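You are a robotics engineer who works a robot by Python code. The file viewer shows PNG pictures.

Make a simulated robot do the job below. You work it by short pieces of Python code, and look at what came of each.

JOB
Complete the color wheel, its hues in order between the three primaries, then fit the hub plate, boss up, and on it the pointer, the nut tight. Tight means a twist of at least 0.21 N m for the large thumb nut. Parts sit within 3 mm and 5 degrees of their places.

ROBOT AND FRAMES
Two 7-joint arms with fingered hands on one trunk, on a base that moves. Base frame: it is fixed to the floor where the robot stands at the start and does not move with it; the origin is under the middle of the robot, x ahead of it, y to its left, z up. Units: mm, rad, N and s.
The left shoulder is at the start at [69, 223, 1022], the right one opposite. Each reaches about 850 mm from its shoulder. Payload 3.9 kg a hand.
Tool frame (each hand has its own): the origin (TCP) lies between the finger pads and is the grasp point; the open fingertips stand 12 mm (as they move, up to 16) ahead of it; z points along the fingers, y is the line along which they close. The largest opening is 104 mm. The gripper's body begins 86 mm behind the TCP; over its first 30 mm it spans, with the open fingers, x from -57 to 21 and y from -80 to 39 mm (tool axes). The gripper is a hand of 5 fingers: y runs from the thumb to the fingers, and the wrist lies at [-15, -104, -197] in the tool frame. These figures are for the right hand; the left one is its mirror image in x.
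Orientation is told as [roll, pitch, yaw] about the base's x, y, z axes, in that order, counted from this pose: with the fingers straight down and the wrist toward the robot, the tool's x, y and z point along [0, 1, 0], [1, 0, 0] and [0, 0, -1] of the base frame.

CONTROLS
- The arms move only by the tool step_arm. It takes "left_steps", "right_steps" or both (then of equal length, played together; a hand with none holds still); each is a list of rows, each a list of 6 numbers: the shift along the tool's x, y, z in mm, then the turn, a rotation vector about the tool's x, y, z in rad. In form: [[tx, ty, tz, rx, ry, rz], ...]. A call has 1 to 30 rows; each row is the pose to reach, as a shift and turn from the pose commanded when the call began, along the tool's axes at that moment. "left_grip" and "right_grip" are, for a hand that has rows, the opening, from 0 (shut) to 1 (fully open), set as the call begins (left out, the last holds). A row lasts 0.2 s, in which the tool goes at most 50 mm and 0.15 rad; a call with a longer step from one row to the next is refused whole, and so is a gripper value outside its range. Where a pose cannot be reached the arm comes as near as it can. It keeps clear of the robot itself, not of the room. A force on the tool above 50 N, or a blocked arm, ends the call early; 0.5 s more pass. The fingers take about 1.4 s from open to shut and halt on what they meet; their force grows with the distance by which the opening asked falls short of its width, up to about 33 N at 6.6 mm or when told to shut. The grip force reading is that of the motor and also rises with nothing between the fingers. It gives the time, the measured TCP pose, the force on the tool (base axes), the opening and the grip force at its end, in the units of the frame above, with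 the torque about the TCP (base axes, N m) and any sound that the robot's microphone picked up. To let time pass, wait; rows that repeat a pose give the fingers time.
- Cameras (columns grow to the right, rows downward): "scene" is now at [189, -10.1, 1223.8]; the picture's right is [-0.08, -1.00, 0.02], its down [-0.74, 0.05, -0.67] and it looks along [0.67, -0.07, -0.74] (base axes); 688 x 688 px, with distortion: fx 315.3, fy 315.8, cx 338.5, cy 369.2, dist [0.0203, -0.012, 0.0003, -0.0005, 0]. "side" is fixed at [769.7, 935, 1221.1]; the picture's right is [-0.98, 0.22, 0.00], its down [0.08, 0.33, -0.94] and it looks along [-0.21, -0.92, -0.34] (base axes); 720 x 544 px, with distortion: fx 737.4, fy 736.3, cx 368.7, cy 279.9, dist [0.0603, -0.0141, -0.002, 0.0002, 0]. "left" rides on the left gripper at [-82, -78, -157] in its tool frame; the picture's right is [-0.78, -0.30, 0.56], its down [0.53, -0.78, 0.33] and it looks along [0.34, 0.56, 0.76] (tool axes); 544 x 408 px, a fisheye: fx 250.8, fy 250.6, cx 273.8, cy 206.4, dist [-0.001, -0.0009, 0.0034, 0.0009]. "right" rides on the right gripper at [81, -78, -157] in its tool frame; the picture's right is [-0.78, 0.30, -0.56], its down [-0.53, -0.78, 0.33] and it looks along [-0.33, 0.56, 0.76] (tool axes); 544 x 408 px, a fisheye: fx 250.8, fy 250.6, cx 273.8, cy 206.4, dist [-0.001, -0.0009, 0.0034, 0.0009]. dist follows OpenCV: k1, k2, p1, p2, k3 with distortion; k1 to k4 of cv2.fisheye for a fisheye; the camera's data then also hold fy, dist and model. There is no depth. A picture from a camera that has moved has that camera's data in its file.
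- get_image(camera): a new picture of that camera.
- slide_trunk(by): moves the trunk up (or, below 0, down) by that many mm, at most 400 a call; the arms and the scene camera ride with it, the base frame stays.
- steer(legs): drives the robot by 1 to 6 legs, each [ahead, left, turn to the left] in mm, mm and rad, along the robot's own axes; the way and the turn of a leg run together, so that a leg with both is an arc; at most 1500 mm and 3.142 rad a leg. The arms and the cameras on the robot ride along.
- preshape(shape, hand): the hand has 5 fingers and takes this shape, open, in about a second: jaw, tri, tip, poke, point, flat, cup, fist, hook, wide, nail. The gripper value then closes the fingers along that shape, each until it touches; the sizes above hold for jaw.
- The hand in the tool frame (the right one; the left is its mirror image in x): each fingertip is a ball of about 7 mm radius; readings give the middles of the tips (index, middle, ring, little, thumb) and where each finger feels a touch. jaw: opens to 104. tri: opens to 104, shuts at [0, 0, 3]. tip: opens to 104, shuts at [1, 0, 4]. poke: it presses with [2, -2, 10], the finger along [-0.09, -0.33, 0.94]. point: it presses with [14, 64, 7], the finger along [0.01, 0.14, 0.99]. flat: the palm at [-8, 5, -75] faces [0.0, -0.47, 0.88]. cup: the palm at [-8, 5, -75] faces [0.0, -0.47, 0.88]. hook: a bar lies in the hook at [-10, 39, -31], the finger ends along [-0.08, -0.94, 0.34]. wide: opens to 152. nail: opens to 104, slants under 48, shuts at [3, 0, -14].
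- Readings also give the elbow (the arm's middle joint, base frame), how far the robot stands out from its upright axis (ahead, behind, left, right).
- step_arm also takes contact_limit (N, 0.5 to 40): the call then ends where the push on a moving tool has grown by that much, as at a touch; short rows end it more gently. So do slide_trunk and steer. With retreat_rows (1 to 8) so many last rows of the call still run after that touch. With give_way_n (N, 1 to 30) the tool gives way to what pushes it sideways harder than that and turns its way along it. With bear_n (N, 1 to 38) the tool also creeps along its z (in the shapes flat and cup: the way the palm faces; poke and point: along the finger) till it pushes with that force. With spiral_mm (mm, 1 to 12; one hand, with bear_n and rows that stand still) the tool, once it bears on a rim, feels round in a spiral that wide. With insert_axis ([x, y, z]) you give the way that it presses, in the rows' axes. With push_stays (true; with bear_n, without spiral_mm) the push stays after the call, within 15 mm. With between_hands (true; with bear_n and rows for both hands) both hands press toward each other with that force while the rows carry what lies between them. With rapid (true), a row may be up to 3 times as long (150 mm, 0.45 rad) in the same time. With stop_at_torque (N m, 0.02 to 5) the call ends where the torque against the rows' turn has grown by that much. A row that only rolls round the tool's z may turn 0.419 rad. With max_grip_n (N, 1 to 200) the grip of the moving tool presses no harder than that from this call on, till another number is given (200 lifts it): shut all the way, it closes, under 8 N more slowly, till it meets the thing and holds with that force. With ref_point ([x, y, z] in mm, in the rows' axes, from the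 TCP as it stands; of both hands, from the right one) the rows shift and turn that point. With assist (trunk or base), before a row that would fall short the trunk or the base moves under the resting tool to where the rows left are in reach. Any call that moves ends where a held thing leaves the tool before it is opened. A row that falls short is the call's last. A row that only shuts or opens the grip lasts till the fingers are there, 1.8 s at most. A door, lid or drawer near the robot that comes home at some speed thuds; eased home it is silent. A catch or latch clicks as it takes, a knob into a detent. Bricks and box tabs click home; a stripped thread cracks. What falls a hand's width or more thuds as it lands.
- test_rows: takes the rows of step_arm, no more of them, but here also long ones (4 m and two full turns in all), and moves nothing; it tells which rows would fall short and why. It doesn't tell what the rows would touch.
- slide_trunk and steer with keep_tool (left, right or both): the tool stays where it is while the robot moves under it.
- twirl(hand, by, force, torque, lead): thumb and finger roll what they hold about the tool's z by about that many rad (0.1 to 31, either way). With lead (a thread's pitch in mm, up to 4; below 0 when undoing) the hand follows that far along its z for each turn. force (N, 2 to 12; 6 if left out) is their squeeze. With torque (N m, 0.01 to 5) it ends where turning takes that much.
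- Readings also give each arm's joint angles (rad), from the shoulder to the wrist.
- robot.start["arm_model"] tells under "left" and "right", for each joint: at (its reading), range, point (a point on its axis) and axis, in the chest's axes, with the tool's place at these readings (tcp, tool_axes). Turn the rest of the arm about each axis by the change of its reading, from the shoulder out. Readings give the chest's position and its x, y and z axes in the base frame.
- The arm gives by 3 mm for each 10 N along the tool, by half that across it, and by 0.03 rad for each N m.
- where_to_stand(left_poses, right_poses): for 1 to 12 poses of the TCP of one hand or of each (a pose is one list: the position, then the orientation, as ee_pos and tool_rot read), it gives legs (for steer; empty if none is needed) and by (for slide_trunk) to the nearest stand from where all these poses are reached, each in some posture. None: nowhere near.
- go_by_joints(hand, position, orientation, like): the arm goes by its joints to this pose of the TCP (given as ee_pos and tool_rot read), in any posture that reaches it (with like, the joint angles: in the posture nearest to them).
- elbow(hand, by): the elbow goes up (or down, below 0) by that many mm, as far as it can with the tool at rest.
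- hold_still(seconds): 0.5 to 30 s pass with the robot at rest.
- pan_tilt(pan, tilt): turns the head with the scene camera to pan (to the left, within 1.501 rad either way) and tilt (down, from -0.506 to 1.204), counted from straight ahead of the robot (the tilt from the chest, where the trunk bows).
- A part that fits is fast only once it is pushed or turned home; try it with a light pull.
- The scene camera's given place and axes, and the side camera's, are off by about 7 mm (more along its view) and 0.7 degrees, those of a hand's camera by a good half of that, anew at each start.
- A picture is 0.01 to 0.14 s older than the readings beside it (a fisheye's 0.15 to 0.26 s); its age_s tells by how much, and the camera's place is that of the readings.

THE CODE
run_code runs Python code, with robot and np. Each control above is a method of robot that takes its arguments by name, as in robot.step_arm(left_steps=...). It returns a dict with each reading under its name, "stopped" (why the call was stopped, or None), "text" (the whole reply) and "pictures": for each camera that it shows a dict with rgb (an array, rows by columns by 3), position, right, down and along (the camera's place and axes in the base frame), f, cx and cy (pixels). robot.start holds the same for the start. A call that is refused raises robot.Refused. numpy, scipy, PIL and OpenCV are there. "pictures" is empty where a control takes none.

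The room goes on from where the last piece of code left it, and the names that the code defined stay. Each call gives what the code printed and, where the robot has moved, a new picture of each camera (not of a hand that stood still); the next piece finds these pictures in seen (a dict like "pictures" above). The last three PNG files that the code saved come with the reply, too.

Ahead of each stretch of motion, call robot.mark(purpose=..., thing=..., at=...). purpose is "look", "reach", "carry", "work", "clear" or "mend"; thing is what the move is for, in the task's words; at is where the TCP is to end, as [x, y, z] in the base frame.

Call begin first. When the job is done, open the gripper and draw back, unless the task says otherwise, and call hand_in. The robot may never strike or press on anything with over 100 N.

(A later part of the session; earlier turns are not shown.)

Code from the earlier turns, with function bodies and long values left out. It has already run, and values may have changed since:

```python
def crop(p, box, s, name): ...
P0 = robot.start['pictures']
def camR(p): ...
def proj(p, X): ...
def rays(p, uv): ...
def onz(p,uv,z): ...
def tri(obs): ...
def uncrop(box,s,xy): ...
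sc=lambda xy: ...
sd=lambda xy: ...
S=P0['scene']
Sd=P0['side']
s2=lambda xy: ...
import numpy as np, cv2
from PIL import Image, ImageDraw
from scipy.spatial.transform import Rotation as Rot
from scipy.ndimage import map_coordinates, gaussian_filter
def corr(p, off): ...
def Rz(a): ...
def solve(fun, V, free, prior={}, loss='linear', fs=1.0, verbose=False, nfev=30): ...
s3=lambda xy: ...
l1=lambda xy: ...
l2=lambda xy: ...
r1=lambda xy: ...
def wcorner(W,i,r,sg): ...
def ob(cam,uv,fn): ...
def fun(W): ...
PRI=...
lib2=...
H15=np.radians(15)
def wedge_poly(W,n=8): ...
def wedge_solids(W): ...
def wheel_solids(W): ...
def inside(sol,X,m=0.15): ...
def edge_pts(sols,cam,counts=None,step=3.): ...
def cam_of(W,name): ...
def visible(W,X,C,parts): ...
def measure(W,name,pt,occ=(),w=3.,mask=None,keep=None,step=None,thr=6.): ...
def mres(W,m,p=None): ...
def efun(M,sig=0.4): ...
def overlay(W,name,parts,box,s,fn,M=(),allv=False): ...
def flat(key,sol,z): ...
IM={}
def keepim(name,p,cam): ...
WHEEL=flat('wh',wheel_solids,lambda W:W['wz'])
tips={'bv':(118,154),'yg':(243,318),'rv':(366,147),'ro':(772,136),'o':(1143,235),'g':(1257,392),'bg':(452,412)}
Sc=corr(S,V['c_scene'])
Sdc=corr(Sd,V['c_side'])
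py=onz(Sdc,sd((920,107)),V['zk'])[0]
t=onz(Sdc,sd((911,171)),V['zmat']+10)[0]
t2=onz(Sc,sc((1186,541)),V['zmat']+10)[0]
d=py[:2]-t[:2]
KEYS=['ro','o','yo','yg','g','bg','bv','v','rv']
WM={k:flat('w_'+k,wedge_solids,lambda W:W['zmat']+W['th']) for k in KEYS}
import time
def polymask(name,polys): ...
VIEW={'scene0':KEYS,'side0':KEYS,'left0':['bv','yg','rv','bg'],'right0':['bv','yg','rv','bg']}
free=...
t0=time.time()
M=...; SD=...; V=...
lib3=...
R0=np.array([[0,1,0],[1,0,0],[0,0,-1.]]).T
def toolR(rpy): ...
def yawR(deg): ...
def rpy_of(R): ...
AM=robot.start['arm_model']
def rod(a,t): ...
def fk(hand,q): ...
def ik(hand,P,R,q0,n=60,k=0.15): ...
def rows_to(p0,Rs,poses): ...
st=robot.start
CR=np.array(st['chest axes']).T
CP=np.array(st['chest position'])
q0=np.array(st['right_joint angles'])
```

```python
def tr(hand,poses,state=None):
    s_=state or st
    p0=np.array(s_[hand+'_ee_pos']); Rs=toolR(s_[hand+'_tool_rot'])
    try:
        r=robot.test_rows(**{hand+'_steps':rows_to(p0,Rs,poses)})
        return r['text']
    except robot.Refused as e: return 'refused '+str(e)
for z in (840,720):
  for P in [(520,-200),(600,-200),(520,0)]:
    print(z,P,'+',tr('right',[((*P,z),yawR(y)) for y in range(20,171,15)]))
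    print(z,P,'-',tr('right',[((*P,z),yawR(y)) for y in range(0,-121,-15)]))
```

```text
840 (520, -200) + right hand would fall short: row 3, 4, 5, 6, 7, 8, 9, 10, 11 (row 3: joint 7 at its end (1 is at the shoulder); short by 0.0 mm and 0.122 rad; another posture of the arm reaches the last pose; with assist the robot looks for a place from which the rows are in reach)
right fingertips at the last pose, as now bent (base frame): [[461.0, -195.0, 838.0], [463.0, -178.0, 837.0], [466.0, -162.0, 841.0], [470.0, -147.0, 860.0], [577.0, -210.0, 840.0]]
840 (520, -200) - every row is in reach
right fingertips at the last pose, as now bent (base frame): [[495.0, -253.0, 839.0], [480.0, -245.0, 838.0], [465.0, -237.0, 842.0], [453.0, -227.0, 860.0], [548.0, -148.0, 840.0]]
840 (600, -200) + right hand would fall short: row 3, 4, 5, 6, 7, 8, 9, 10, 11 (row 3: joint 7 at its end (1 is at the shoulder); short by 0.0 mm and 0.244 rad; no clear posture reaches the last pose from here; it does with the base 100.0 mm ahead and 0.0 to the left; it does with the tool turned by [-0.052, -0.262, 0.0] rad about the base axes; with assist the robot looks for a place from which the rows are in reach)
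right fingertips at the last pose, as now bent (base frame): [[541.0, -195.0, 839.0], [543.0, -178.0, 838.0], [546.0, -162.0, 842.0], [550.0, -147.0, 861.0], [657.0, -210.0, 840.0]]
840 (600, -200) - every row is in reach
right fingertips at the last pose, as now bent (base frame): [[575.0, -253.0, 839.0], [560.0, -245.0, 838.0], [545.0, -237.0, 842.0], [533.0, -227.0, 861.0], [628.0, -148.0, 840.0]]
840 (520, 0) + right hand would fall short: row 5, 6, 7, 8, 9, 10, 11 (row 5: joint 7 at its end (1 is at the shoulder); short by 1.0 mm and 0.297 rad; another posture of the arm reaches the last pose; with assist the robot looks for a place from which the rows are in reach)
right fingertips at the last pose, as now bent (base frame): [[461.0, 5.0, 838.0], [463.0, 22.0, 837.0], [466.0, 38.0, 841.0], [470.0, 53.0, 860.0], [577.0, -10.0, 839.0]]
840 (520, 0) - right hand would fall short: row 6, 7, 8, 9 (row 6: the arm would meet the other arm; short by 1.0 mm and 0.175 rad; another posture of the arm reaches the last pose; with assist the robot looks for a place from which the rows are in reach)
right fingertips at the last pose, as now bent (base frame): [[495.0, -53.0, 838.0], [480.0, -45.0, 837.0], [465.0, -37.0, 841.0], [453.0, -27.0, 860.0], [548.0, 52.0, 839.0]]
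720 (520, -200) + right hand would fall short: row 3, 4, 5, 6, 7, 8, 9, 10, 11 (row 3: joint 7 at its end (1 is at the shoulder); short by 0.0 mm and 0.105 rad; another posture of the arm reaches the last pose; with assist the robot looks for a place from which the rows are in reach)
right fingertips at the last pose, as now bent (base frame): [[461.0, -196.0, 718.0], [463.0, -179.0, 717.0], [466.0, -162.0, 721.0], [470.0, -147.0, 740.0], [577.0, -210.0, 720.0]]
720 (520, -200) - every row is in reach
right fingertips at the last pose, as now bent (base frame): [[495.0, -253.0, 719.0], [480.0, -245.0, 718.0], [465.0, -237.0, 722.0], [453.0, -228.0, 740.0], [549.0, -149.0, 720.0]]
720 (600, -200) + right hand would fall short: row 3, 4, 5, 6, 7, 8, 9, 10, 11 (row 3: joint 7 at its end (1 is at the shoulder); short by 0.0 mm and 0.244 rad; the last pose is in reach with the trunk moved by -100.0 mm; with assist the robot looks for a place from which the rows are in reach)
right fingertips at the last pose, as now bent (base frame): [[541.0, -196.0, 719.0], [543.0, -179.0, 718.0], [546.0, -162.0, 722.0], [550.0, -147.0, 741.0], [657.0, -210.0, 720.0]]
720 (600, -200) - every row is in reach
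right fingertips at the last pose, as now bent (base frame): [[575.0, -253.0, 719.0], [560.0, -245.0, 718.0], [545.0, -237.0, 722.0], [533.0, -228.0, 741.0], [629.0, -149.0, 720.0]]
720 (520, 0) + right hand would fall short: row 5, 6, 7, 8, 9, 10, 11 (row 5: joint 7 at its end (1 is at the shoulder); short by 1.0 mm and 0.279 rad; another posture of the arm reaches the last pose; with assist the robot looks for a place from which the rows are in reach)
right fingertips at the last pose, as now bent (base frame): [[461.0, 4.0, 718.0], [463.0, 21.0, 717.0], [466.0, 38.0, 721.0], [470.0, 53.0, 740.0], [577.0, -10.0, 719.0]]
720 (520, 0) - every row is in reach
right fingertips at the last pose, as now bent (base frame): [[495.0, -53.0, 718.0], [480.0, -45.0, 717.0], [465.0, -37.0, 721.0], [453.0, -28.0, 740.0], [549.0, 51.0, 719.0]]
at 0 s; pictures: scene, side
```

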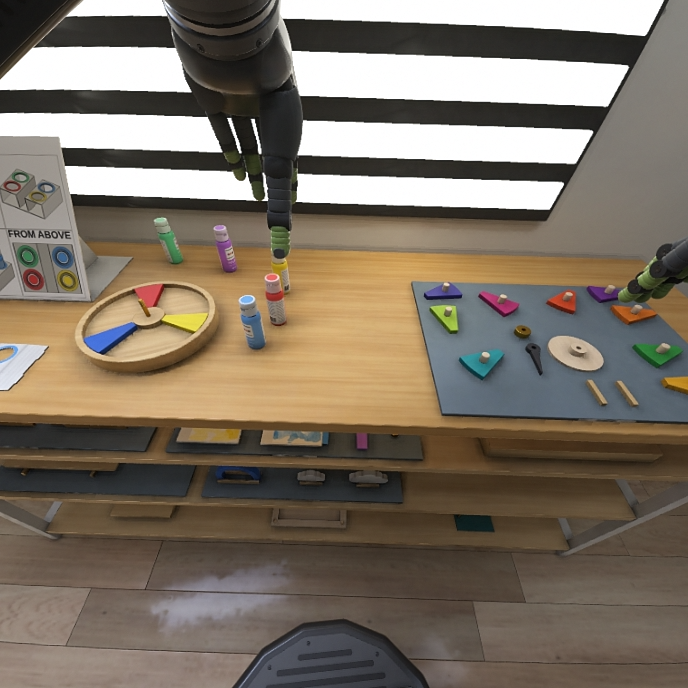

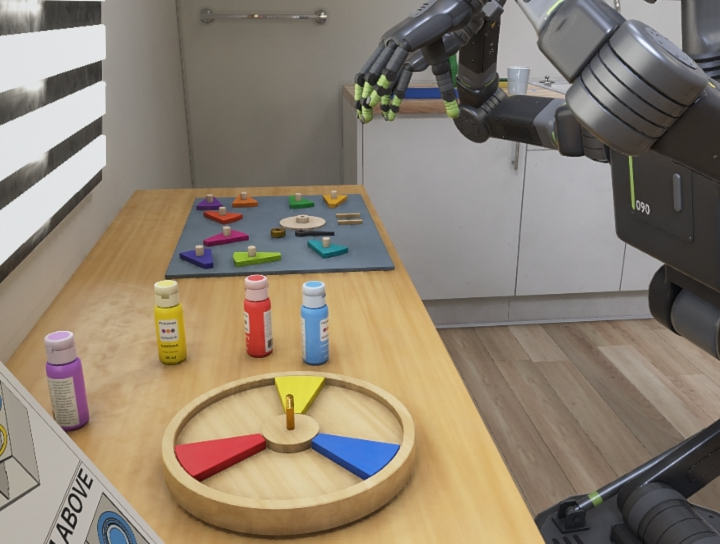

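```python
def yawrange(hand,P,dz,q0,ymid=0,lim=0.08,z=840):
    Pc=CR.T@(np.array([*P,z-dz])-CP)
    qm,e,mg,_=ik(hand,Pc,CR.T@yawR(ymid),q0,100)
    if e>3: return None
    out=[]
    for sg in(-1,1):
        q=qm; last=ymid
        for y in range(ymid,ymid+sg*260,sg*10):
            q,e,mg,pts=ik(hand,Pc,CR.T@yawR(y),q,20)
            if e>3 or mg<lim or q[3]<0.4: break
            last=y
        out.append(last)
    return out,qm.round(2)
qflip=np.array([1.2,0.6,-0.4,1.4,1.5,-1.2,0.5])
for dz in (0,100):
  for P in [(400,-200),(480,-200),(560,-200),(640,-200),(690,-200),(480,-50),(560,-50),(640,-50),(560,-350)]:
    print(dz,P,yawrange('right',P,dz,q0),yawrange('right',P,dz,qflip))
for z in (840,740):
  for P in [(480,-200),(550,-200),(550,-350)]:
    print(z,P,tr('right',[((*P,z),yawR(y)) for y in range(0,-181,-15)]).split('\n')[0])
```

```text
0 (400, -200) None None
0 (480, -200) ([-250, 40], array([ 1.79,  1.02, -1.52,  2.25, -2.15,  1.4 , -1.87])) ([-100, 160], array([ 1.57,  1.  , -1.27,  2.25,  0.96, -1.5 ,  1.2 ]))
0 (560, -200) ([-120, 30], array([ 1.83,  0.9 , -1.59,  1.95, -2.11,  1.28, -2.01])) ([-120, 140], array([ 1.55,  0.87, -1.23,  1.95,  0.94, -1.44,  1.02]))
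0 (640, -200) ([-100, 20], array([ 1.87,  0.74, -1.65,  1.6 , -2.03,  1.14, -2.16])) ([-90, 110], array([ 1.52,  0.7 , -1.15,  1.6 ,  0.91, -1.39,  0.82]))
0 (690, -200) ([-90, 20], array([ 1.88,  0.62, -1.69,  1.35, -1.95,  1.07, -2.29])) ([-90, 80], array([ 1.51,  0.56, -1.06,  1.35,  0.86, -1.35,  0.67]))
0 (480, -50) ([-250, 60], array([ 2.03,  0.5 , -1.78,  2.11, -2.08,  1.42, -1.45])) ([-90, 170], array([ 1.84,  0.52, -1.58,  2.11,  0.98, -1.58,  1.6 ]))
0 (560, -50) ([-100, 50], array([ 1.97,  0.46, -1.76,  1.82, -2.07,  1.32, -1.68])) ([-90, 140], array([ 1.73,  0.47, -1.46,  1.82,  0.92, -1.51,  1.33]))
0 (640, -50) ([-90, 40], array([ 1.94,  0.36, -1.76,  1.48, -2.02,  1.19, -1.9 ])) ([-80, 100], array([ 1.63,  0.35, -1.31,  1.48,  0.85, -1.45,  1.07]))
0 (560, -350) ([-120, 10], array([ 1.64,  1.22, -1.36,  1.85, -1.99,  1.15, -2.45])) ([-100, 110], array([ 1.26,  1.15, -0.86,  1.85,  1.06, -1.31,  0.61]))
100 (400, -200) ([0, 0], array([ 1.33,  1.11, -1.47,  2.48, -2.57,  1.43, -1.71])) ([0, 0], array([ 0.99,  1.06, -1.09,  2.48,  0.54, -1.52,  1.28]))
100 (480, -200) ([-250, 40], array([ 1.48,  1.01, -1.54,  2.21, -2.46,  1.29, -1.81])) ([-90, 220], array([ 1.1 ,  0.95, -1.09,  2.21,  0.63, -1.44,  1.14]))
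100 (560, -200) ([-160, 30], array([ 1.6 ,  0.88, -1.62,  1.91, -2.35,  1.15, -1.92])) ([-120, 150], array([ 1.16,  0.81, -1.06,  1.91,  0.67, -1.37,  0.97]))
100 (640, -200) ([-110, 30], array([ 1.69,  0.72, -1.7 ,  1.57, -2.21,  1.  , -2.06])) ([-100, 100], array([ 1.21,  0.64, -0.98,  1.57,  0.67, -1.3 ,  0.77]))
100 (690, -200) ([-80, 20], array([ 1.72,  0.6 , -1.75,  1.31, -2.09,  0.91, -2.2 ])) ([-80, 70], array([ 1.25,  0.5 , -0.91,  1.31,  0.65, -1.25,  0.61]))
100 (480, -50) ([-250, 60], array([ 1.79,  0.47, -1.88,  2.07, -2.37,  1.38, -1.37])) ([-80, 200], array([ 1.42,  0.51, -1.47,  2.07,  0.61, -1.61,  1.49]))
100 (560, -50) ([-110, 50], array([ 1.77,  0.44, -1.83,  1.79, -2.31,  1.24, -1.59])) ([-100, 160], array([ 1.35,  0.44, -1.31,  1.79,  0.6 , -1.51,  1.24]))
100 (640, -50) ([-80, 40], array([ 1.76,  0.34, -1.82,  1.44, -2.2 ,  1.08, -1.8 ])) ([-80, 100], array([ 1.32,  0.31, -1.15,  1.44,  0.56, -1.4 ,  0.99]))
100 (560, -350) ([-150, 10], array([ 1.45,  1.2 , -1.43,  1.81, -2.17,  0.94, -2.35])) ([-140, 130], array([ 0.92,  1.08, -0.73,  1.81,  0.87, -1.15,  0.6 ]))
840 (480, -200) every row is in reach
840 (550, -200) every row is in reach
840 (550, -350) every row is in reach
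740 (480, -200) every row is in reach
740 (550, -200) every row is in reach
740 (550, -350) every row is in reach
at 0 s; pictures: scene, side
```

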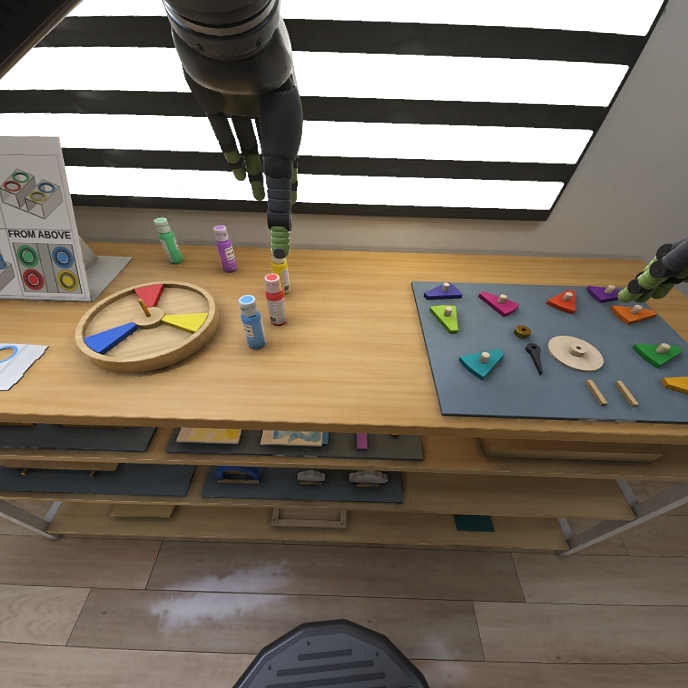

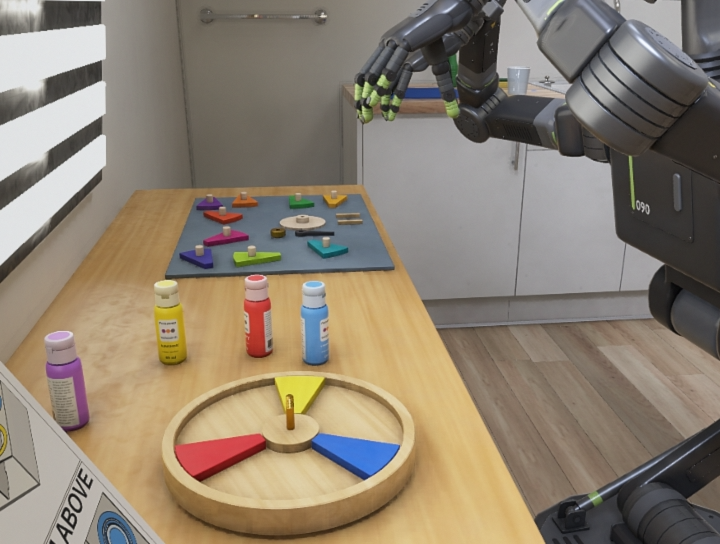

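```python
Sdc=cam_of(V,'side0'); Rc=cam_of(V,'right0'); Lc=cam_of(V,'left0'); Sc=cam_of(V,'scene0')
print('cabinet foot',onz(Sdc,[(440,328),(620,318)],0))
print('white thing',onz(Rc,[(352,368),(385,375),(335,392),(380,398)],0))
print('table legs',onz(Sc,[(563,554),(57,538)],0))
print('table right corners',onz(Sdc,[(363,185),(135,190)],806))
for z in (150,250,350): print('base outline',z,onz(Sc,[(340,619),(300,624),(262,648),(233,687),(385,636),(410,660),(429,687)],z)[:,:2].round().tolist())
print('base by right cam',onz(Rc,[(25,259),(60,268),(85,292),(100,335),(97,360),(70,395)],250)[:,:2].round().tolist())
print('base by left cam',onz(Lc,[(470,331),(430,338),(400,362),(386,395),(500,348)],250)[:,:2].round().tolist())
print('sign top',[onz(Sc,[(59,137)],z)[0].round() for z in (1000,1050,1100)], [onz(Lc,[(114,186)],z)[0].round() for z in (1000,1050,1100)])
# floor-plane maps from each camera
def ortho(name,x0,x1,y0,y1,z,mm=2.,W=None):
    p=cam_of(W or V,name); xs=np.arange(x1,x0,-mm); ys=np.arange(y1,y0,-mm)
    X=np.stack(list(np.meshgrid(xs,ys,indexing='ij'))+[np.full((len(xs),len(ys)),z)],-1).reshape(-1,3)
    uv=proj(p,X); c=(X-p['position'])@p['along']/np.linalg.norm(X-p['position'],axis=1); uv[c<(0.2 if p['model']=='fisheye' else 0.5)]=-10
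    uv=uv.reshape(len(xs),len(ys),2).astype(np.float32)
    return cv2.remap(IM[name]['rgb'],uv[...,0],uv[...,1],cv2.INTER_CUBIC)
Image.fromarray(np.vstack([ortho(n,-500,700,-1700,1300,0,3) for n in('right0','left0','side0')])).save('a.png')
crop(P0['right'],(200,260,480,408),4,'b.png')
```

```text
cabinet foot [[ -138.595 -1660.284     0.   ]
 [ -900.909 -1592.603     0.   ]]
white thing [[  387.524 -1802.872     0.   ]
 [  381.557 -2294.534     0.   ]
 [  190.881 -1685.921     0.   ]
 [  170.965 -2300.473     0.   ]]
table legs [[ 383.474 -828.262    0.   ]
 [ 568.059  909.381    0.   ]]
table right corners [[ 371.453 -818.976  806.   ]
 [ 915.559 -879.064  806.   ]]
base outline 150 [[259.0, -41.0], [257.0, 65.0], [218.0, 161.0], [153.0, 224.0], [215.0, -155.0], [165.0, -209.0], [114.0, -244.0]]
base outline 250 [[252.0, -38.0], [251.0, 58.0], [215.0, 145.0], [156.0, 202.0], [213.0, -141.0], [167.0, -190.0], [120.0, -222.0]]
base outline 350 [[245.0, -35.0], [244.0, 51.0], [212.0, 129.0], [159.0, 181.0], [210.0, -127.0], [169.0, -172.0], [127.0, -200.0]]
base by right cam [[214.0, 130.0], [267.0, -6.0], [247.0, -127.0], [139.0, -238.0], [49.0, -262.0], [-128.0, -218.0]]
base by left cam [[219.0, -164.0], [274.0, -19.0], [239.0, 120.0], [129.0, 217.0], [95.0, -242.0]]
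sign top [array([1253.,  636., 1000.]), array([1016.,  492., 1050.]), array([ 778.,  349., 1100.])] [array([1106.,  618., 1000.]), array([ 972.,  483., 1050.]), array([ 837.,  348., 1100.])]
at 0 s; pictures: a.png, b.png
```

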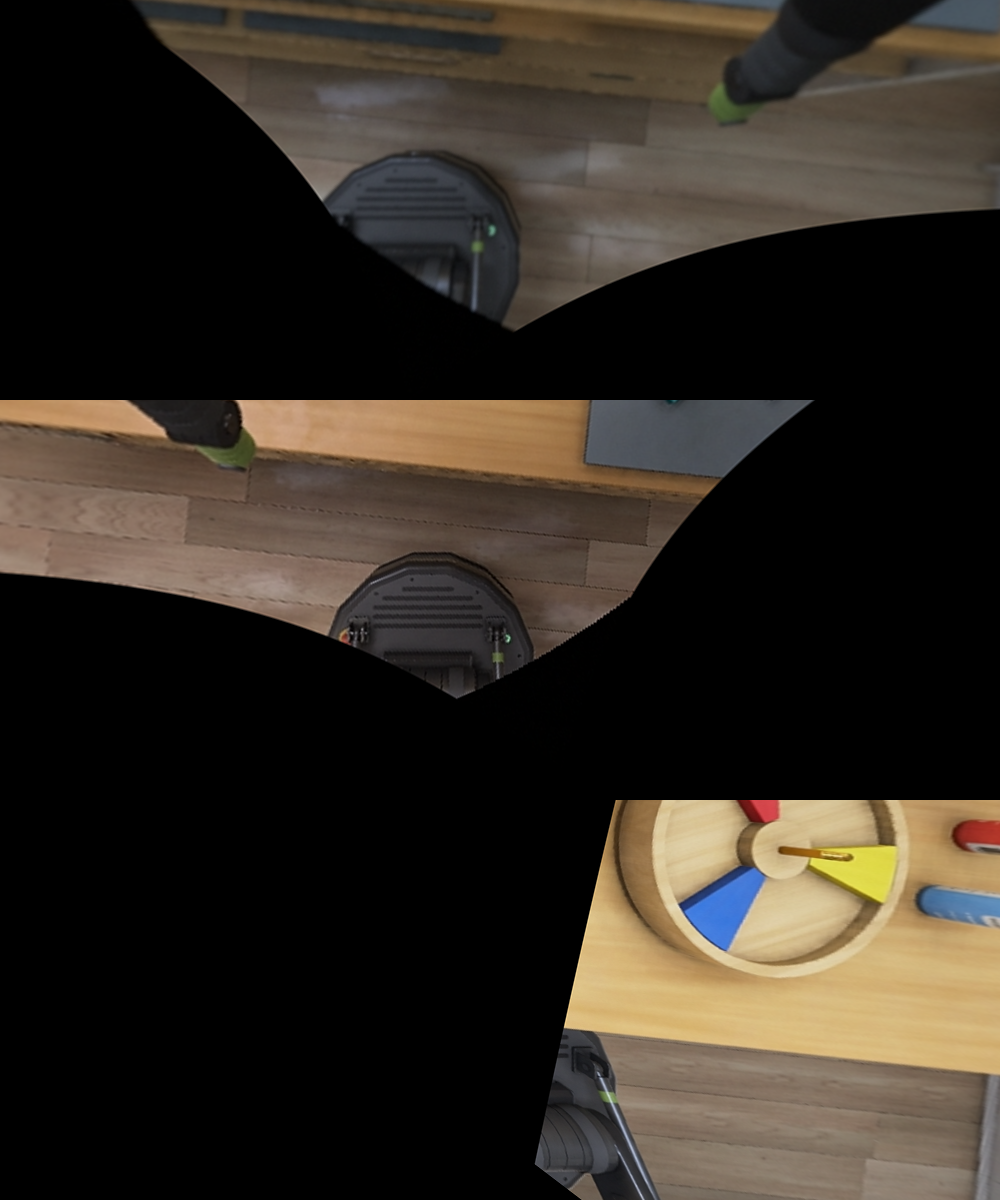

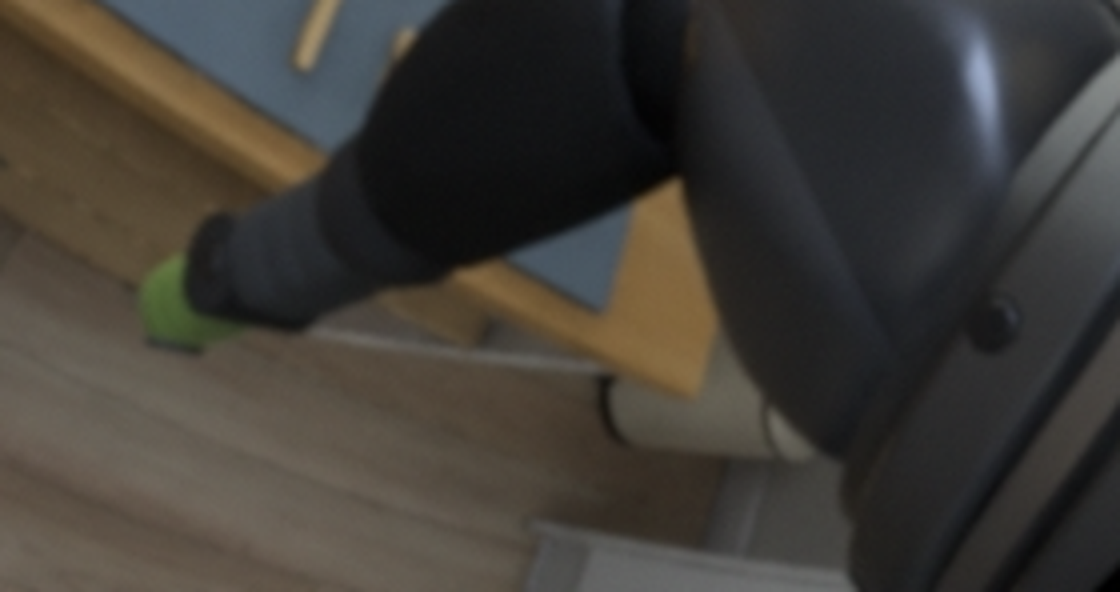

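```python
def tipsW(s_,h):
    return np.array(s_[h+'_fingertips'])@toolR(s_[h+'_tool_rot']).T+np.array(s_[h+'_ee_pos'])
def drawballs(W,name,X,box,s,r=7,im=None):
    p=cam_of(W,name)
    if im is None:
        im=Image.fromarray(IM[name]['rgb']).crop(box); im=im.resize((int(im.width*s),int(im.height*s)),Image.BICUBIC)
    d=ImageDraw.Draw(im)
    for x in X:
        v=x-p['position']; v/=np.linalg.norm(v); a=np.cross(v,[0.3,0.5,0.8]); a/=np.linalg.norm(a); b=np.cross(v,a)
        t=np.linspace(0,2*np.pi,30); uv=(proj(p,x+r*(np.outer(np.cos(t),a)+np.outer(np.sin(t),b)))-box[:2]+.5)*s-.5
        for u,w in uv: d.ellipse([u-1,w-1,u+1,w+1],fill=(255,0,255))
    return im
def tile(ims,fn,cols=3):
    w=max(i.width for i in ims); h=max(i.height for i in ims); rows=-(-len(ims)//cols)
    T=Image.new('RGB',(w*min(cols,len(ims)),h*rows))
    for k,i in enumerate(ims): T.paste(i,((k%cols)*w,(k//cols)*h))
    T.save(fn)
TL,TR=tipsW(st,'left'),tipsW(st,'right'); A=np.vstack([TL,TR])
tile([drawballs(V,'left0',TL,(215,170,285,240),7),drawballs(V,'left0',TL,(260,290,330,360),7),drawballs(V,'right0',TR,(265,165,335,235),7),drawballs(V,'right0',TR,(220,295,290,365),7),
      drawballs(V,'scene0',A,(215,140,285,210),7),drawballs(V,'scene0',A,(245,200,315,270),7),drawballs(V,'scene0',A,(610,250,680,320),7),drawballs(V,'side0',A,(345,65,415,135),7),drawballs(V,'side0',A,(410,55,480,125),7)],'a.png')
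```

```text
at 0 s; pictures: a.png
```

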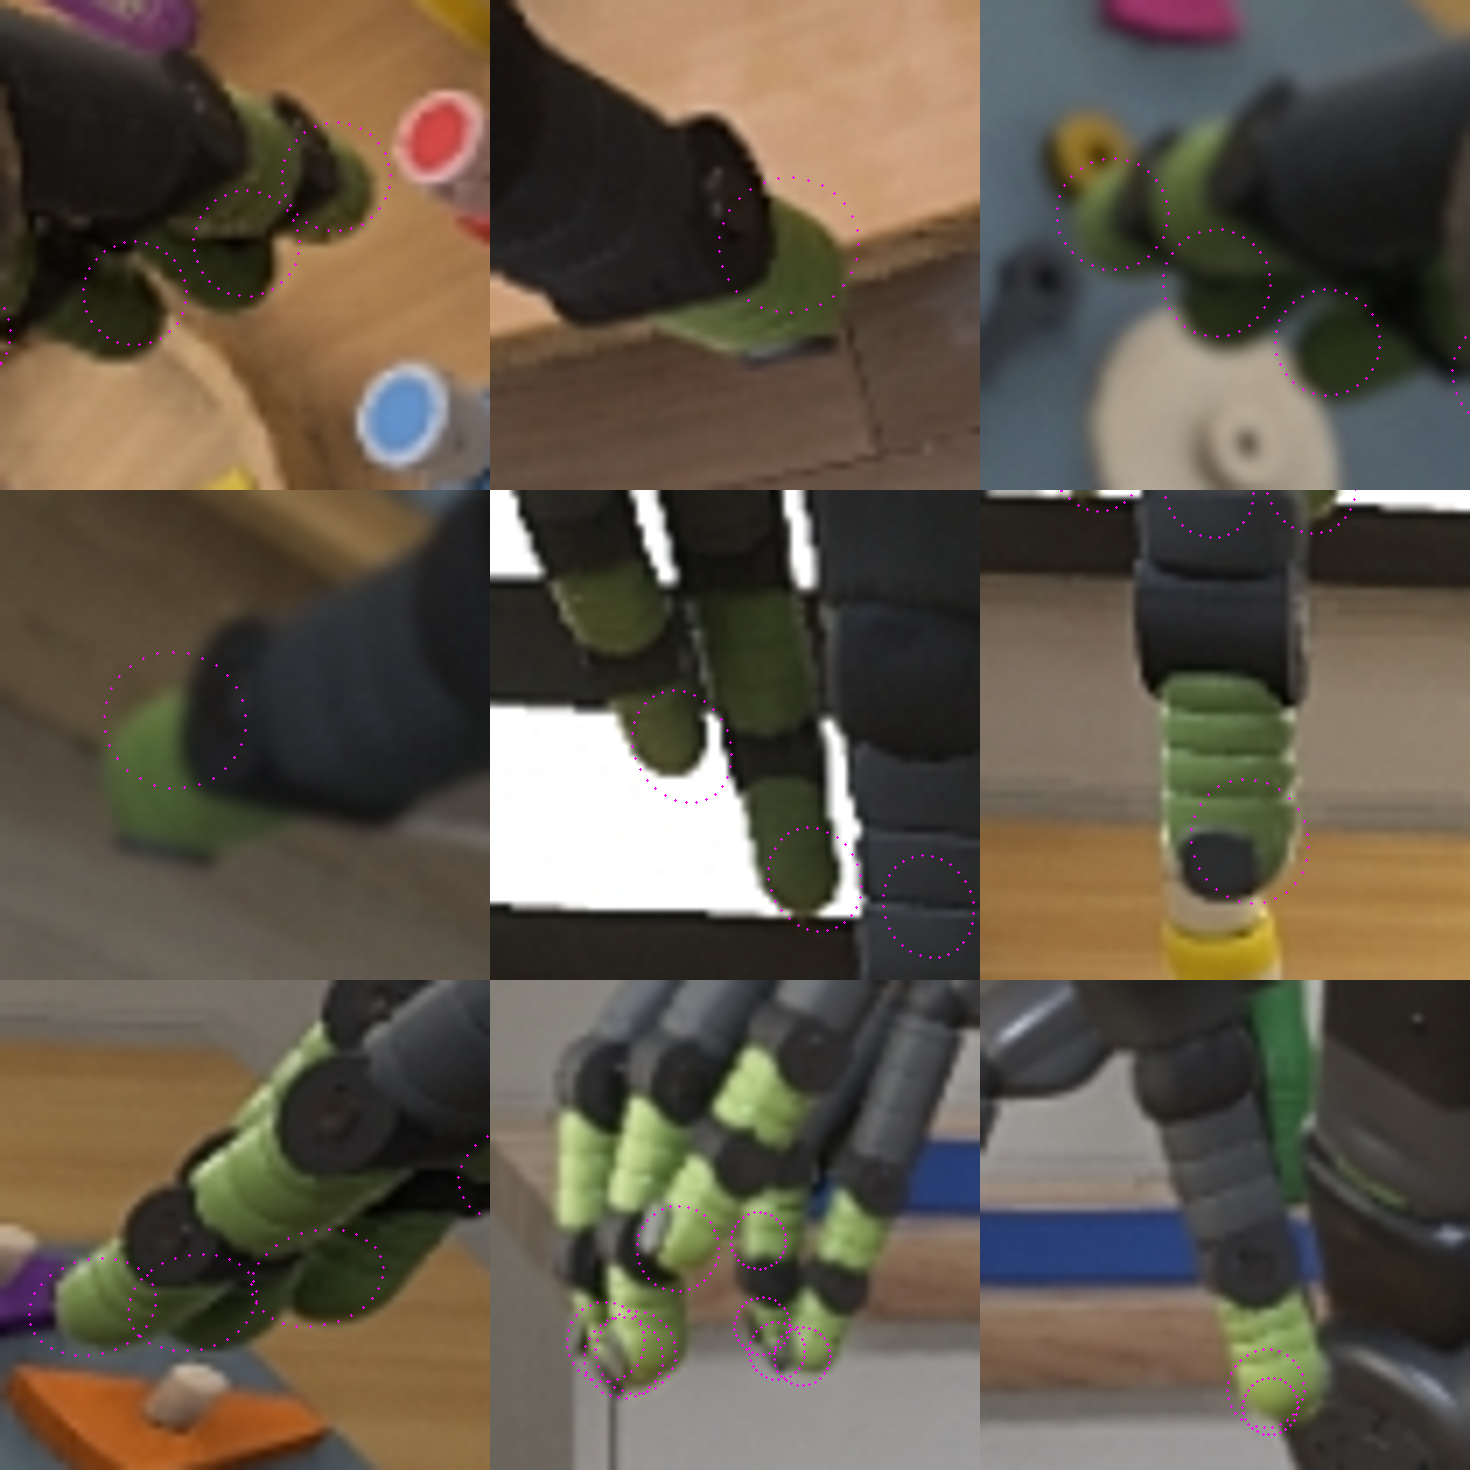

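```python
def lastok(P,z,ys,hand='right'):
    t=tr(hand,[((*P,z),yawR(y)) for y in ys]).split('\n')[0]
    if 'every row' in t: return ys[-1],''
    import re
    i=int(re.search(r'row (\d+)',t).group(1)); return (ys[i-2] if i>1 else None), t[t.find('(')+1:t.find(';')]
for z in (850,770):
    for P in [(590,-200),(620,-200),(590,-300),(620,-300),(620,-100)]:
        print(z,P,lastok(P,z,list(range(0,-181,-10))))
    for P in [(600,-100),(660,-100),(690,-200),(660,0),(600,-250)]:
        print(z,P,lastok(P,z,list(range(0,80,5))))
```

```text
850 (590, -200) (-160, 'row 18: joint 3, 6 at its end (1 is at the shoulder)')
850 (620, -200) (-140, 'row 16: joint 3, 6 at its end (1 is at the shoulder)')
850 (590, -300) (-170, 'row 19: joint 3, 6 at its end (1 is at the shoulder)')
850 (620, -300) (-140, 'row 16: joint 3, 6 at its end (1 is at the shoulder)')
850 (620, -100) (-60, 'row 8: the arm would meet the other arm')
850 (600, -100) (45, 'row 11: joint 7 at its end (1 is at the shoulder)')
850 (660, -100) (40, 'row 10: joint 7 at its end (1 is at the shoulder)')
850 (690, -200) (25, 'row 7: joint 7 at its end (1 is at the shoulder)')
850 (660, 0) (45, 'row 11: joint 7 at its end (1 is at the shoulder)')
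850 (600, -250) (30, 'row 8: joint 7 at its end (1 is at the shoulder)')
770 (590, -200) (-180, '')
770 (620, -200) (-140, 'row 16: joint 6 at its end (1 is at the shoulder)')
770 (590, -300) (-180, '')
770 (620, -300) (-150, 'row 17: joint 6 at its end (1 is at the shoulder)')
770 (620, -100) (-120, 'row 14: joint 6 at its end (1 is at the shoulder)')
770 (600, -100) (45, 'row 11: joint 7 at its end (1 is at the shoulder)')
770 (660, -100) (40, 'row 10: joint 7 at its end (1 is at the shoulder)')
770 (690, -200) (30, 'row 8: joint 7 at its end (1 is at the shoulder)')
770 (660, 0) (45, 'row 11: joint 7 at its end (1 is at the shoulder)')
770 (600, -250) (30, 'row 8: joint 7 at its end (1 is at the shoulder)')
at 0 s; pictures: scene, side
```

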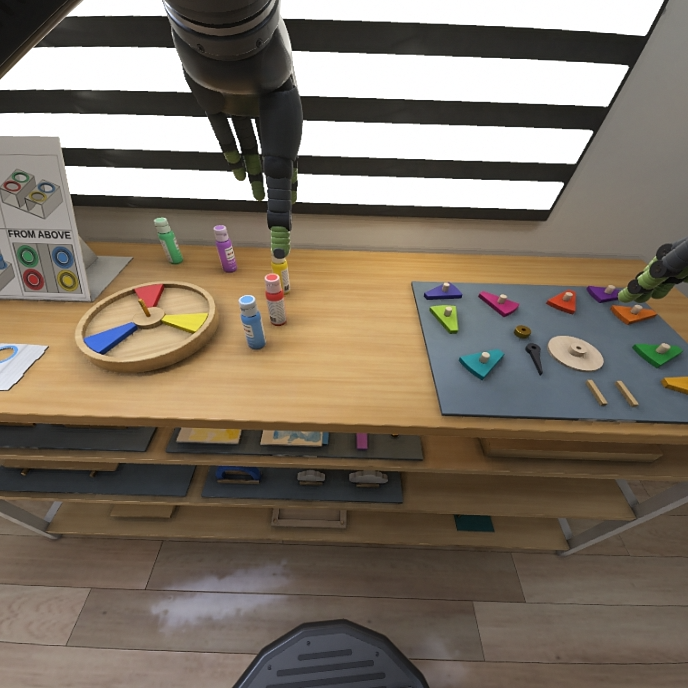

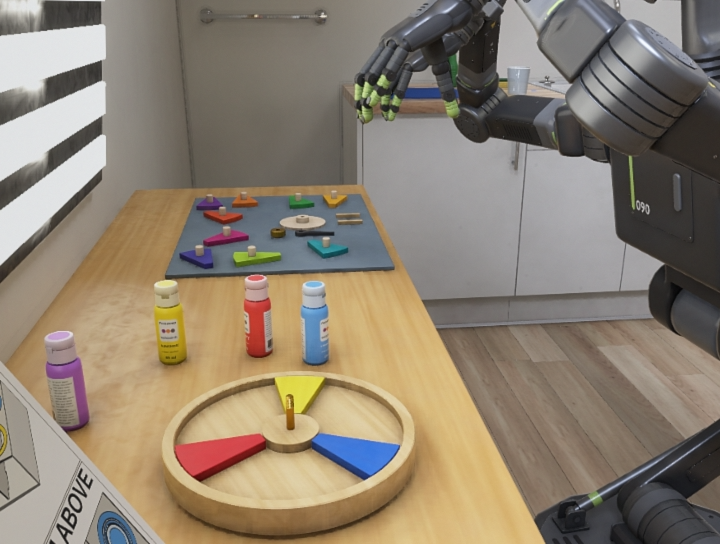

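```python
lib4 = r'''
ST=dict(robot.start); LOG=[]
def upd(r):
    for k,v in r.items():
        if k!='pictures': ST[k]=v
    ST['pics']=r.get('pictures',{}); LOG.append({k:v for k,v in r.items() if k!='pictures'}); return r
def pos(h): return np.array(ST[h+'_ee_pos'],float)
def rot(h): return toolR(ST[h+'_tool_rot'])
def yaw(h):
    y=np.degrees(rpy_of(rot(h))[2])
    if h=='right' and y>110: y-=360
    if h=='left' and y<-110: y+=360
    return y
def show(hands=('left','right'),r=None):
    print('t',ST['time_s'],'stopped',ST.get('stopped'),'base',ST['robot x, y, heading'])
    for h in hands:
        print(h,pos(h),'rpy',np.degrees(ST[h+'_tool_rot']).round(2),'F',ST[h+'_force'],'M',ST[h+'_moment'],'gap',ST[h+'_finger_gap'],'f',ST[h+'_finger_force'],'q',ST[h+'_joint angles'],'elb',ST[h+'_elbow'])
def drive(x,y,hd,**kw):
    bx,by,bh=ST['robot x, y, heading']; th=np.radians(hd)-bh; d=Rz(-bh)[:2,:2]@[x-bx,y-by]
    if abs(th)>1e-6:
        a,b=np.sin(th)/th,(1-np.cos(th))/th; d=np.linalg.solve([[a,-b],[b,a]],d)
    return upd(robot.steer(legs=[[float(d[0]),float(d[1]),float(th)]],**kw))
def path6(h,wps,v,wv,smooth):
    p0=np.r_[pos(h),np.degrees(rpy_of(rot(h))[:2]),yaw(h)]
    W=np.array([p0]+[np.r_[w[:3],0,0,w[3]] if len(w)==4 else np.array(w,float) for w in wps])
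    c=np.maximum(np.linalg.norm(np.diff(W[:,:3],axis=0),axis=1)/v,np.radians(np.linalg.norm(np.diff(W[:,3:],axis=0),axis=1))/wv)+1e-6
    s=np.r_[0,np.cumsum(c)]; u=np.linspace(0,s[-1],400); D=np.stack([np.interp(u,s,W[:,j]) for j in range(6)],1)
    if smooth and len(W)>2:
        n=int(min(190,smooth/(u[1]-u[0])))
        if n>1:
            E=np.vstack([2*D[0]-D[n:0:-1],D,2*D[-1]-D[-2:-n-2:-1]]); k=np.hanning(2*n+1); k/=k.sum()
            D=np.stack([np.convolve(E[:,j],k,'valid') for j in range(6)],1)
    return D,s[-1]
def plan(T,v=42,wv=0.135,smooth=1.2,nmin=2,ramp=2.0,hold=0):
    PP={h:path6(h,w,v,wv,smooth) for h,w in T.items()}; L=max(p[1] for p in PP.values())
    n=int(min(30-hold,max(nmin,np.ceil(L+ramp*min(1,L/2)))))
    a=min(ramp,max(n-L,0.01),n/2); t=np.linspace(0,n,2001); vel=np.minimum(1,np.minimum(t,n-t)/a); f=np.cumsum(vel); f=(f-f[0])/(f[-1]-f[0]); f=np.interp(np.arange(1,n+1),t,f)
    out={}
    for h,(D,_) in PP.items():
        Q=np.stack([np.interp(f,np.linspace(0,1,len(D)),D[:,j]) for j in range(6)],1)
        rows=np.array(rows_to(pos(h),rot(h),[(q[:3],toolR(np.radians(q[3:]))) for q in Q]))
        for i in range(1,len(rows)):
            if np.linalg.norm(rows[i,3:]-rows[i-1,3:])>3: r_=rows[i,3:]; m=np.linalg.norm(r_); rows[i,3:]=r_/m*(m-2*np.pi)
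        rows=rows.tolist(); out[h+'_steps']=rows+[rows[-1]]*hold
    return out
def check(T,**kw):
    t=robot.test_rows(**plan(T,**kw))['text']; return ' | '.join(l for l in t.split('\n') if 'fingertips at' not in l)
def move(T,grip={},pk={},test=True,**kw):
    rows=plan(T,**pk)
    if test:
        t=robot.test_rows(**rows)['text']
        if 'fall short' in t: raise RuntimeError('not moved: '+t)
    for h,g in grip.items(): kw[h+'_grip']=float(g)
    return upd(robot.step_arm(**rows,**kw))
def snap(tag,cams):
    for c in cams:
        r=robot.get_image(camera=c); p=r['pictures'][c]; keepim(c+tag,p,c)
        IM[c+tag]['st']={k:v for k,v in ST.items() if k!='pics'}
'''
exec(lib4)
def mark(p,t,at): robot.mark(purpose=p,thing=t,at=[float(round(a,1)) for a in at[:3]])
mark('reach','blue-green and yellow-orange wedges',(477,-653,835))
upd(robot.slide_trunk(by=90)); show()
print(ST['chest position'],ST['chest axes'])
r=drive(0,-440,-5.4); show(); print(r['text'])
r=upd(robot.preshape(shape='tri',hand='right')); print(ST['right_fingertips'])
```

```text
t 1.7 stopped None base [-2.2, -1.3, 0.0]
left [ 503.8   15.7 1181.8] rpy [0.17 0.52 0.  ] F [-0.3, -0.6, 0.0] M [0.01, 0.0, -0.01] gap 103.4 f 0.0 q [1.85, 0.183, -0.958, 1.506, 1.047, -2.012, 1.063] elb [352.2, 266.4, 1195.1]
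right [ 379.7 -332.2 1131.1] rpy [ 0.11 -0.06 -0.06] F [-0.6, -0.1, -0.5] M [-0.03, 0.01, 0.0] gap 103.7 f 0.1 q [1.428, 1.201, -0.464, 2.138, -1.677, 1.941, -2.389] elb [160.2, -525.4, 1112.6]
[-3.3, -2.4, 1124.1] [[0.9964, 0.0002, -0.0851], [0.0, 1.0, 0.0018], [0.0851, -0.0018, 0.9964]]
t 5.3 stopped None base [-0.5, -433.9, -0.107]
left [ 500.3 -473.7 1184. ] rpy [ 0.29  0.29 -6.25] F [0.3, 0.1, 0.0] M [0.02, 0.02, 0.0] gap 103.4 f 0.2 q [1.852, 0.185, -0.958, 1.508, 1.049, -2.014, 1.065] elb [378.9, -206.4, 1194.6]
right [ 339.1 -806.4 1131. ] rpy [ 0.06 -0.23 -6.25] F [-0.1, -0.1, -0.4] M [0.0, -0.03, 0.01] gap 103.7 f 0.0 q [1.429, 1.201, -0.463, 2.138, -1.677, 1.941, -2.388] elb [102.8, -976.1, 1113.1]
time_s: 5.3
left_ee_pos: [500.3, -473.7, 1184.0]
left_tool_rot: [0.005, 0.005, -0.109]
left_force: [0.3, 0.1, 0.0]
left_moment: [0.02, 0.02, 0.0]
left_finger_gap: 103.4
left_finger_force: 0.2
left_shape: jaw
left_fingertips: [[-5.9, 58.3, 3.2], [10.1, 58.6, 3.8], [27.2, 60.3, 0.4], [43.0, 56.5, -19.0], [-0.5, -58.8, 2.1]]
left_joint angles: [1.852, 0.185, -0.958, 1.508, 1.049, -2.014, 1.065]
left_elbow: [378.9, -206.4, 1194.6]
right_ee_pos: [339.1, -806.4, 1131.0]
right_tool_rot: [0.001, -0.004, -0.109]
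right_force: [-0.1, -0.1, -0.4]
right_moment: [0.0, -0.03, 0.01]
right_finger_gap: 103.7
right_finger_force: 0.0
right_shape: jaw
right_fingertips: [[6.6, 57.4, 3.0], [-11.5, 59.2, 4.1], [-28.2, 58.9, 0.1], [-43.3, 56.2, -19.2], [-0.3, -58.3, 2.7]]
right_joint angles: [1.429, 1.201, -0.463, 2.138, -1.677, 1.941, -2.388]
right_elbow: [102.8, -976.1, 1113.1]
trunk travel left (down, up): [-240.0, 151.0]
robot x, y, heading: [-0.5, -433.9, -0.107]
stands out: [580.0, 398.0, 340.0, 605.0]
chest position: [-5.9, -436.4, 1125.0]
chest axes: [[0.9906, -0.1078, -0.0846], [0.1083, 0.9941, 0.0013], [0.084, -0.0105, 0.9964]]
head pan, tilt: [-0.087, 0.628]
[[9.0, 58.0, 3.1], [-8.5, 58.7, 4.2], [-25.5, -6.6, -52.7], [-35.4, -9.5, -54.9], [-0.3, -58.3, 2.7]]
at 6 s; pictures: scene, right, left, side
```

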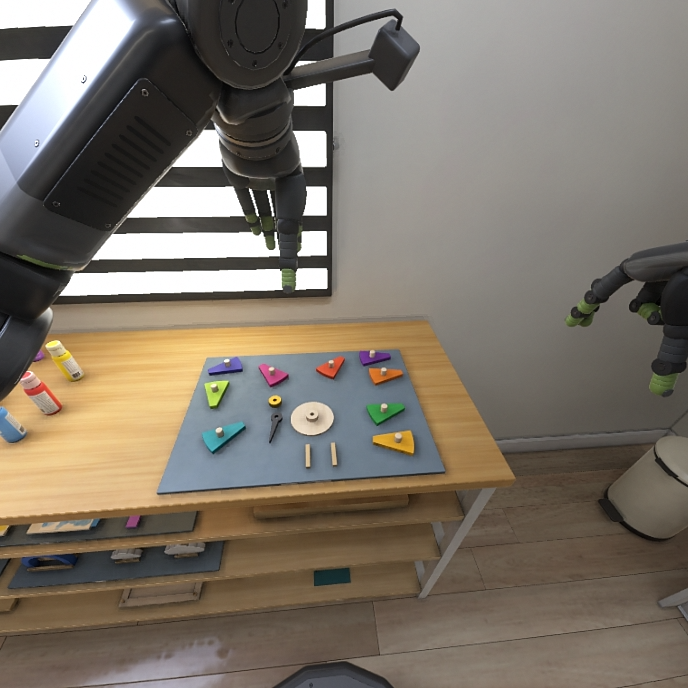

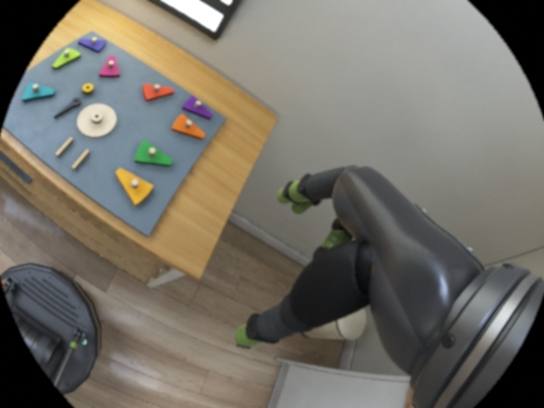

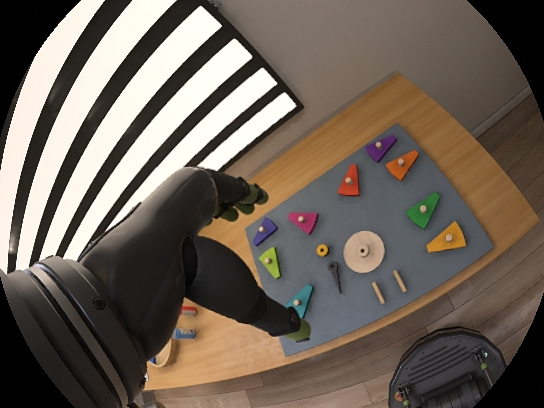

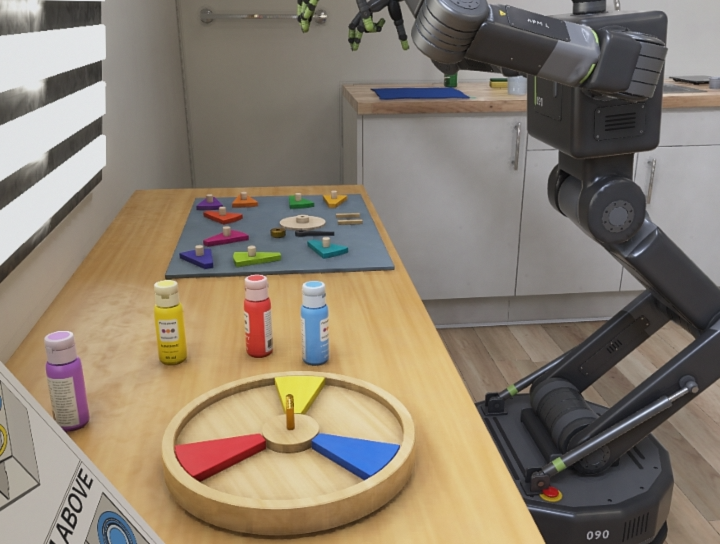

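```python
lib5 = r'''
class Track(dict):
    def __init__(s,d): super().__init__(d); s.used=set()
    def __getitem__(s,k): s.used.add(k); return super().__getitem__(k)
def gn(M,V,free,prior,sig=0.5,fs=1.2,iters=4,extra=()):
    V=dict(V); off={}; n=0
    for k in free: off[k]=n; n+=np.size(V[k])
    blocks=[(lambda W,m=m: mres(W,m)*m['wt']/(sig*m.get('sg',1)),True) for m in M]+[(f,False) for f in extra]
    for it in range(iters):
        H=np.eye(n)*1e-6; g=np.zeros(n)
        for f,rob in blocks:
            T=Track(V); r=np.atleast_1d(f(T)); ks=[k for k in free if k in T.used]; cols=[]; ix=[]
            for k in ks:
                for j in range(np.size(V[k])):
                    W=dict(V)
                    if np.ndim(V[k]): W[k]=np.array(V[k],float); W[k][j]+=1e-3
                    else: W[k]=V[k]+1e-3
                    cols.append((np.atleast_1d(f(W))-r)/1e-3); ix.append(off[k]+j)
            if not ix: continue
            J=np.array(cols).T; w=1/(1+(r/fs)**2) if rob else np.ones(len(r))
            H[np.ix_(ix,ix)]+=J.T@(J*w[:,None]); g[ix]+=J.T@(w*r)
        for k in free:
            if k in prior:
                m_,s_=prior[k]; i=off[k]+np.arange(np.size(V[k])); s2=np.broadcast_to(np.asarray(s_,float)**2,i.shape)
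                H[i,i]+=1/s2; g[i]+=np.ravel(np.asarray(V[k])-m_)/s2
        d=-np.linalg.solve(H,g)
        for k in free:
            V[k]=np.asarray(V[k])+d[off[k]:off[k]+np.size(V[k])] if np.ndim(V[k]) else float(V[k]+d[off[k]])
    sd=np.sqrt(np.diag(np.linalg.inv(H)))
    return V,{k:sd[off[k]:off[k]+np.size(V[k])] for k in free}
def addnoise(name):
    if IM[name]['cam']!='side':
        V.setdefault('e_'+name,np.zeros(6)); PRI['e_'+name]=(0,np.array([.6,.6,.6,.12,.12,.12]))
def near(k,parts,d=140):
    o=parts[k]['pose'](V)[1]; return [p for j,p in parts.items() if j!=k and np.linalg.norm(p['pose'](V)[1]-o)<d]
'''
exec(lib5)
snap('1',['scene','left','right'])
polymask('left1',[[(0,408),(0,200),(190,160),(272,185),(270,210),(238,226),(226,232),(208,224),(202,232),(222,238),(250,265),(266,290),(298,304),(316,325),(310,345),(300,408)]])
for n in IM: addnoise(n)
VIEW.update(scene1=KEYS,left1=KEYS,right1=KEYS)
WV=['scene0','side0','left0']
GEO=['r0','r1','gap','th','rk','kr','kh','Ri','Ro','dzr','Rh','dzh','Rs','hs']
def globalfit(ws=(2.5,1.6),geo=True):
    global V,SD,M
    free=['c_scene','c_side','c_left','c_right','wh','wz','zmat']+(GEO if geo else [])+['w_'+k for k in KEYS]+['e_'+n for n in set(list(VIEW)+WV) if 'e_'+n in V]
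    for w in ws:
        M=[measure(V,n,WM[k],near(k,WM),w=w) for n,ks in VIEW.items() for k in ks]+[measure(V,n,WHEEL,w=w,step=4.) for n in WV]
        M=[m for m in M if m]
        V,SD=gn(M,V,free,PRI,iters=3)
    for k in free: print(k,np.round(V[k],2),np.round(SD[k],2))
    print({n:round(float(np.median(np.abs(np.concatenate([mres(V,m) for m in M if m['name']==n])))),2) for n in set(m['name'] for m in M)})
t0=time.time(); globalfit((3.,2.,1.5)); print(time.time()-t0)
overlay(V,'left1',list(WM.values()),(240,110,500,350),5,'a.png',M)
overlay(V,'right1',list(WM.values()),(10,20,240,230),5,'b.png',M)
```

```text
c_scene [-1.09  2.07 -1.97  0.05  0.07 -0.28] [1.53 1.5  1.75 0.09 0.1  0.1 ]
c_side [ 2.61 -1.63  1.31 -0.35  0.36 -0.01] [2.05 1.79 2.66 0.01 0.06 0.03]
c_left [ 1.57 -0.56 -3.07  0.1   0.12  0.17] [1.54 1.46 1.73 0.1  0.1  0.1 ]
c_right [-0.98 -3.07  2.03 -0.17 -0.04  0.01] [1.49 1.51 1.79 0.1  0.1  0.1 ]
wh [698.09 306.6   17.09] [1.77 1.85 0.08]
wz 834.6 [1.78]
zmat 811.07 [1.79]
r0 30.96 [0.15]
r1 110.56 [0.22]
gap 0.73 [0.03]
th 9.49 [0.05]
rk 78.77 [0.18]
kr 6.48 [0.04]
kh 15.47 [0.08]
Ri 110.35 [0.21]
Ro 121.54 [0.23]
dzr -0.33 [0.06]
Rh 27.76 [0.11]
dzh 0.38 [0.11]
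Rs 3.65 [0.08]
hs 36.41 [0.2]
w_ro [ 724.21 -559.96  133.02] [1.87 1.66 0.27]
w_o [ 672.56 -681.27   89.97] [1.87 1.7  0.26]
w_yo [ 476.4  -650.38 -105.06] [1.7  1.61 0.2 ]
w_yg [ 687.92 -282.13   -0.16] [1.75 1.58 0.19]
w_g [ 557.33 -646.41   98.86] [1.75 1.63 0.21]
w_bg [ 554.76 -305.43  116.59] [1.64 1.53 0.18]
w_bv [ 774.55 -304.74  -73.94] [1.83 1.62 0.22]
w_v [ 746.18 -672.95   86.05] [1.94 1.73 0.33]
w_rv [ 723.22 -412.7  -145.67] [1.81 1.61 0.24]
e_scene1 [-0.07  0.04 -0.31 -0.01 -0.01 -0.02] [0.54 0.52 0.5  0.09 0.09 0.08]
e_right1 [ 0.31 -0.29  0.2  -0.    0.04  0.08] [0.55 0.54 0.54 0.09 0.09 0.09]
e_left0 [ 0.26 -0.05  0.02  0.03 -0.    0.03] [0.54 0.54 0.48 0.09 0.09 0.08]
e_scene0 [ 0.04  0.01  0.29  0.02  0.01 -0.  ] [0.54 0.52 0.5  0.09 0.09 0.08]
e_left1 [-0.14  0.01 -0.14 -0.01  0.03  0.01] [0.55 0.54 0.48 0.09 0.09 0.08]
e_right0 [-0.38  0.06 -0.11 -0.04 -0.05 -0.08] [0.55 0.53 0.54 0.09 0.09 0.09]
{'scene1': 0.13, 'side0': 0.16, 'right1': 0.17, 'left0': 0.12, 'scene0': 0.14, 'left1': 0.16, 'right0': 0.18}
12.138017654418945
at 6 s; pictures: a.png, b.png
```

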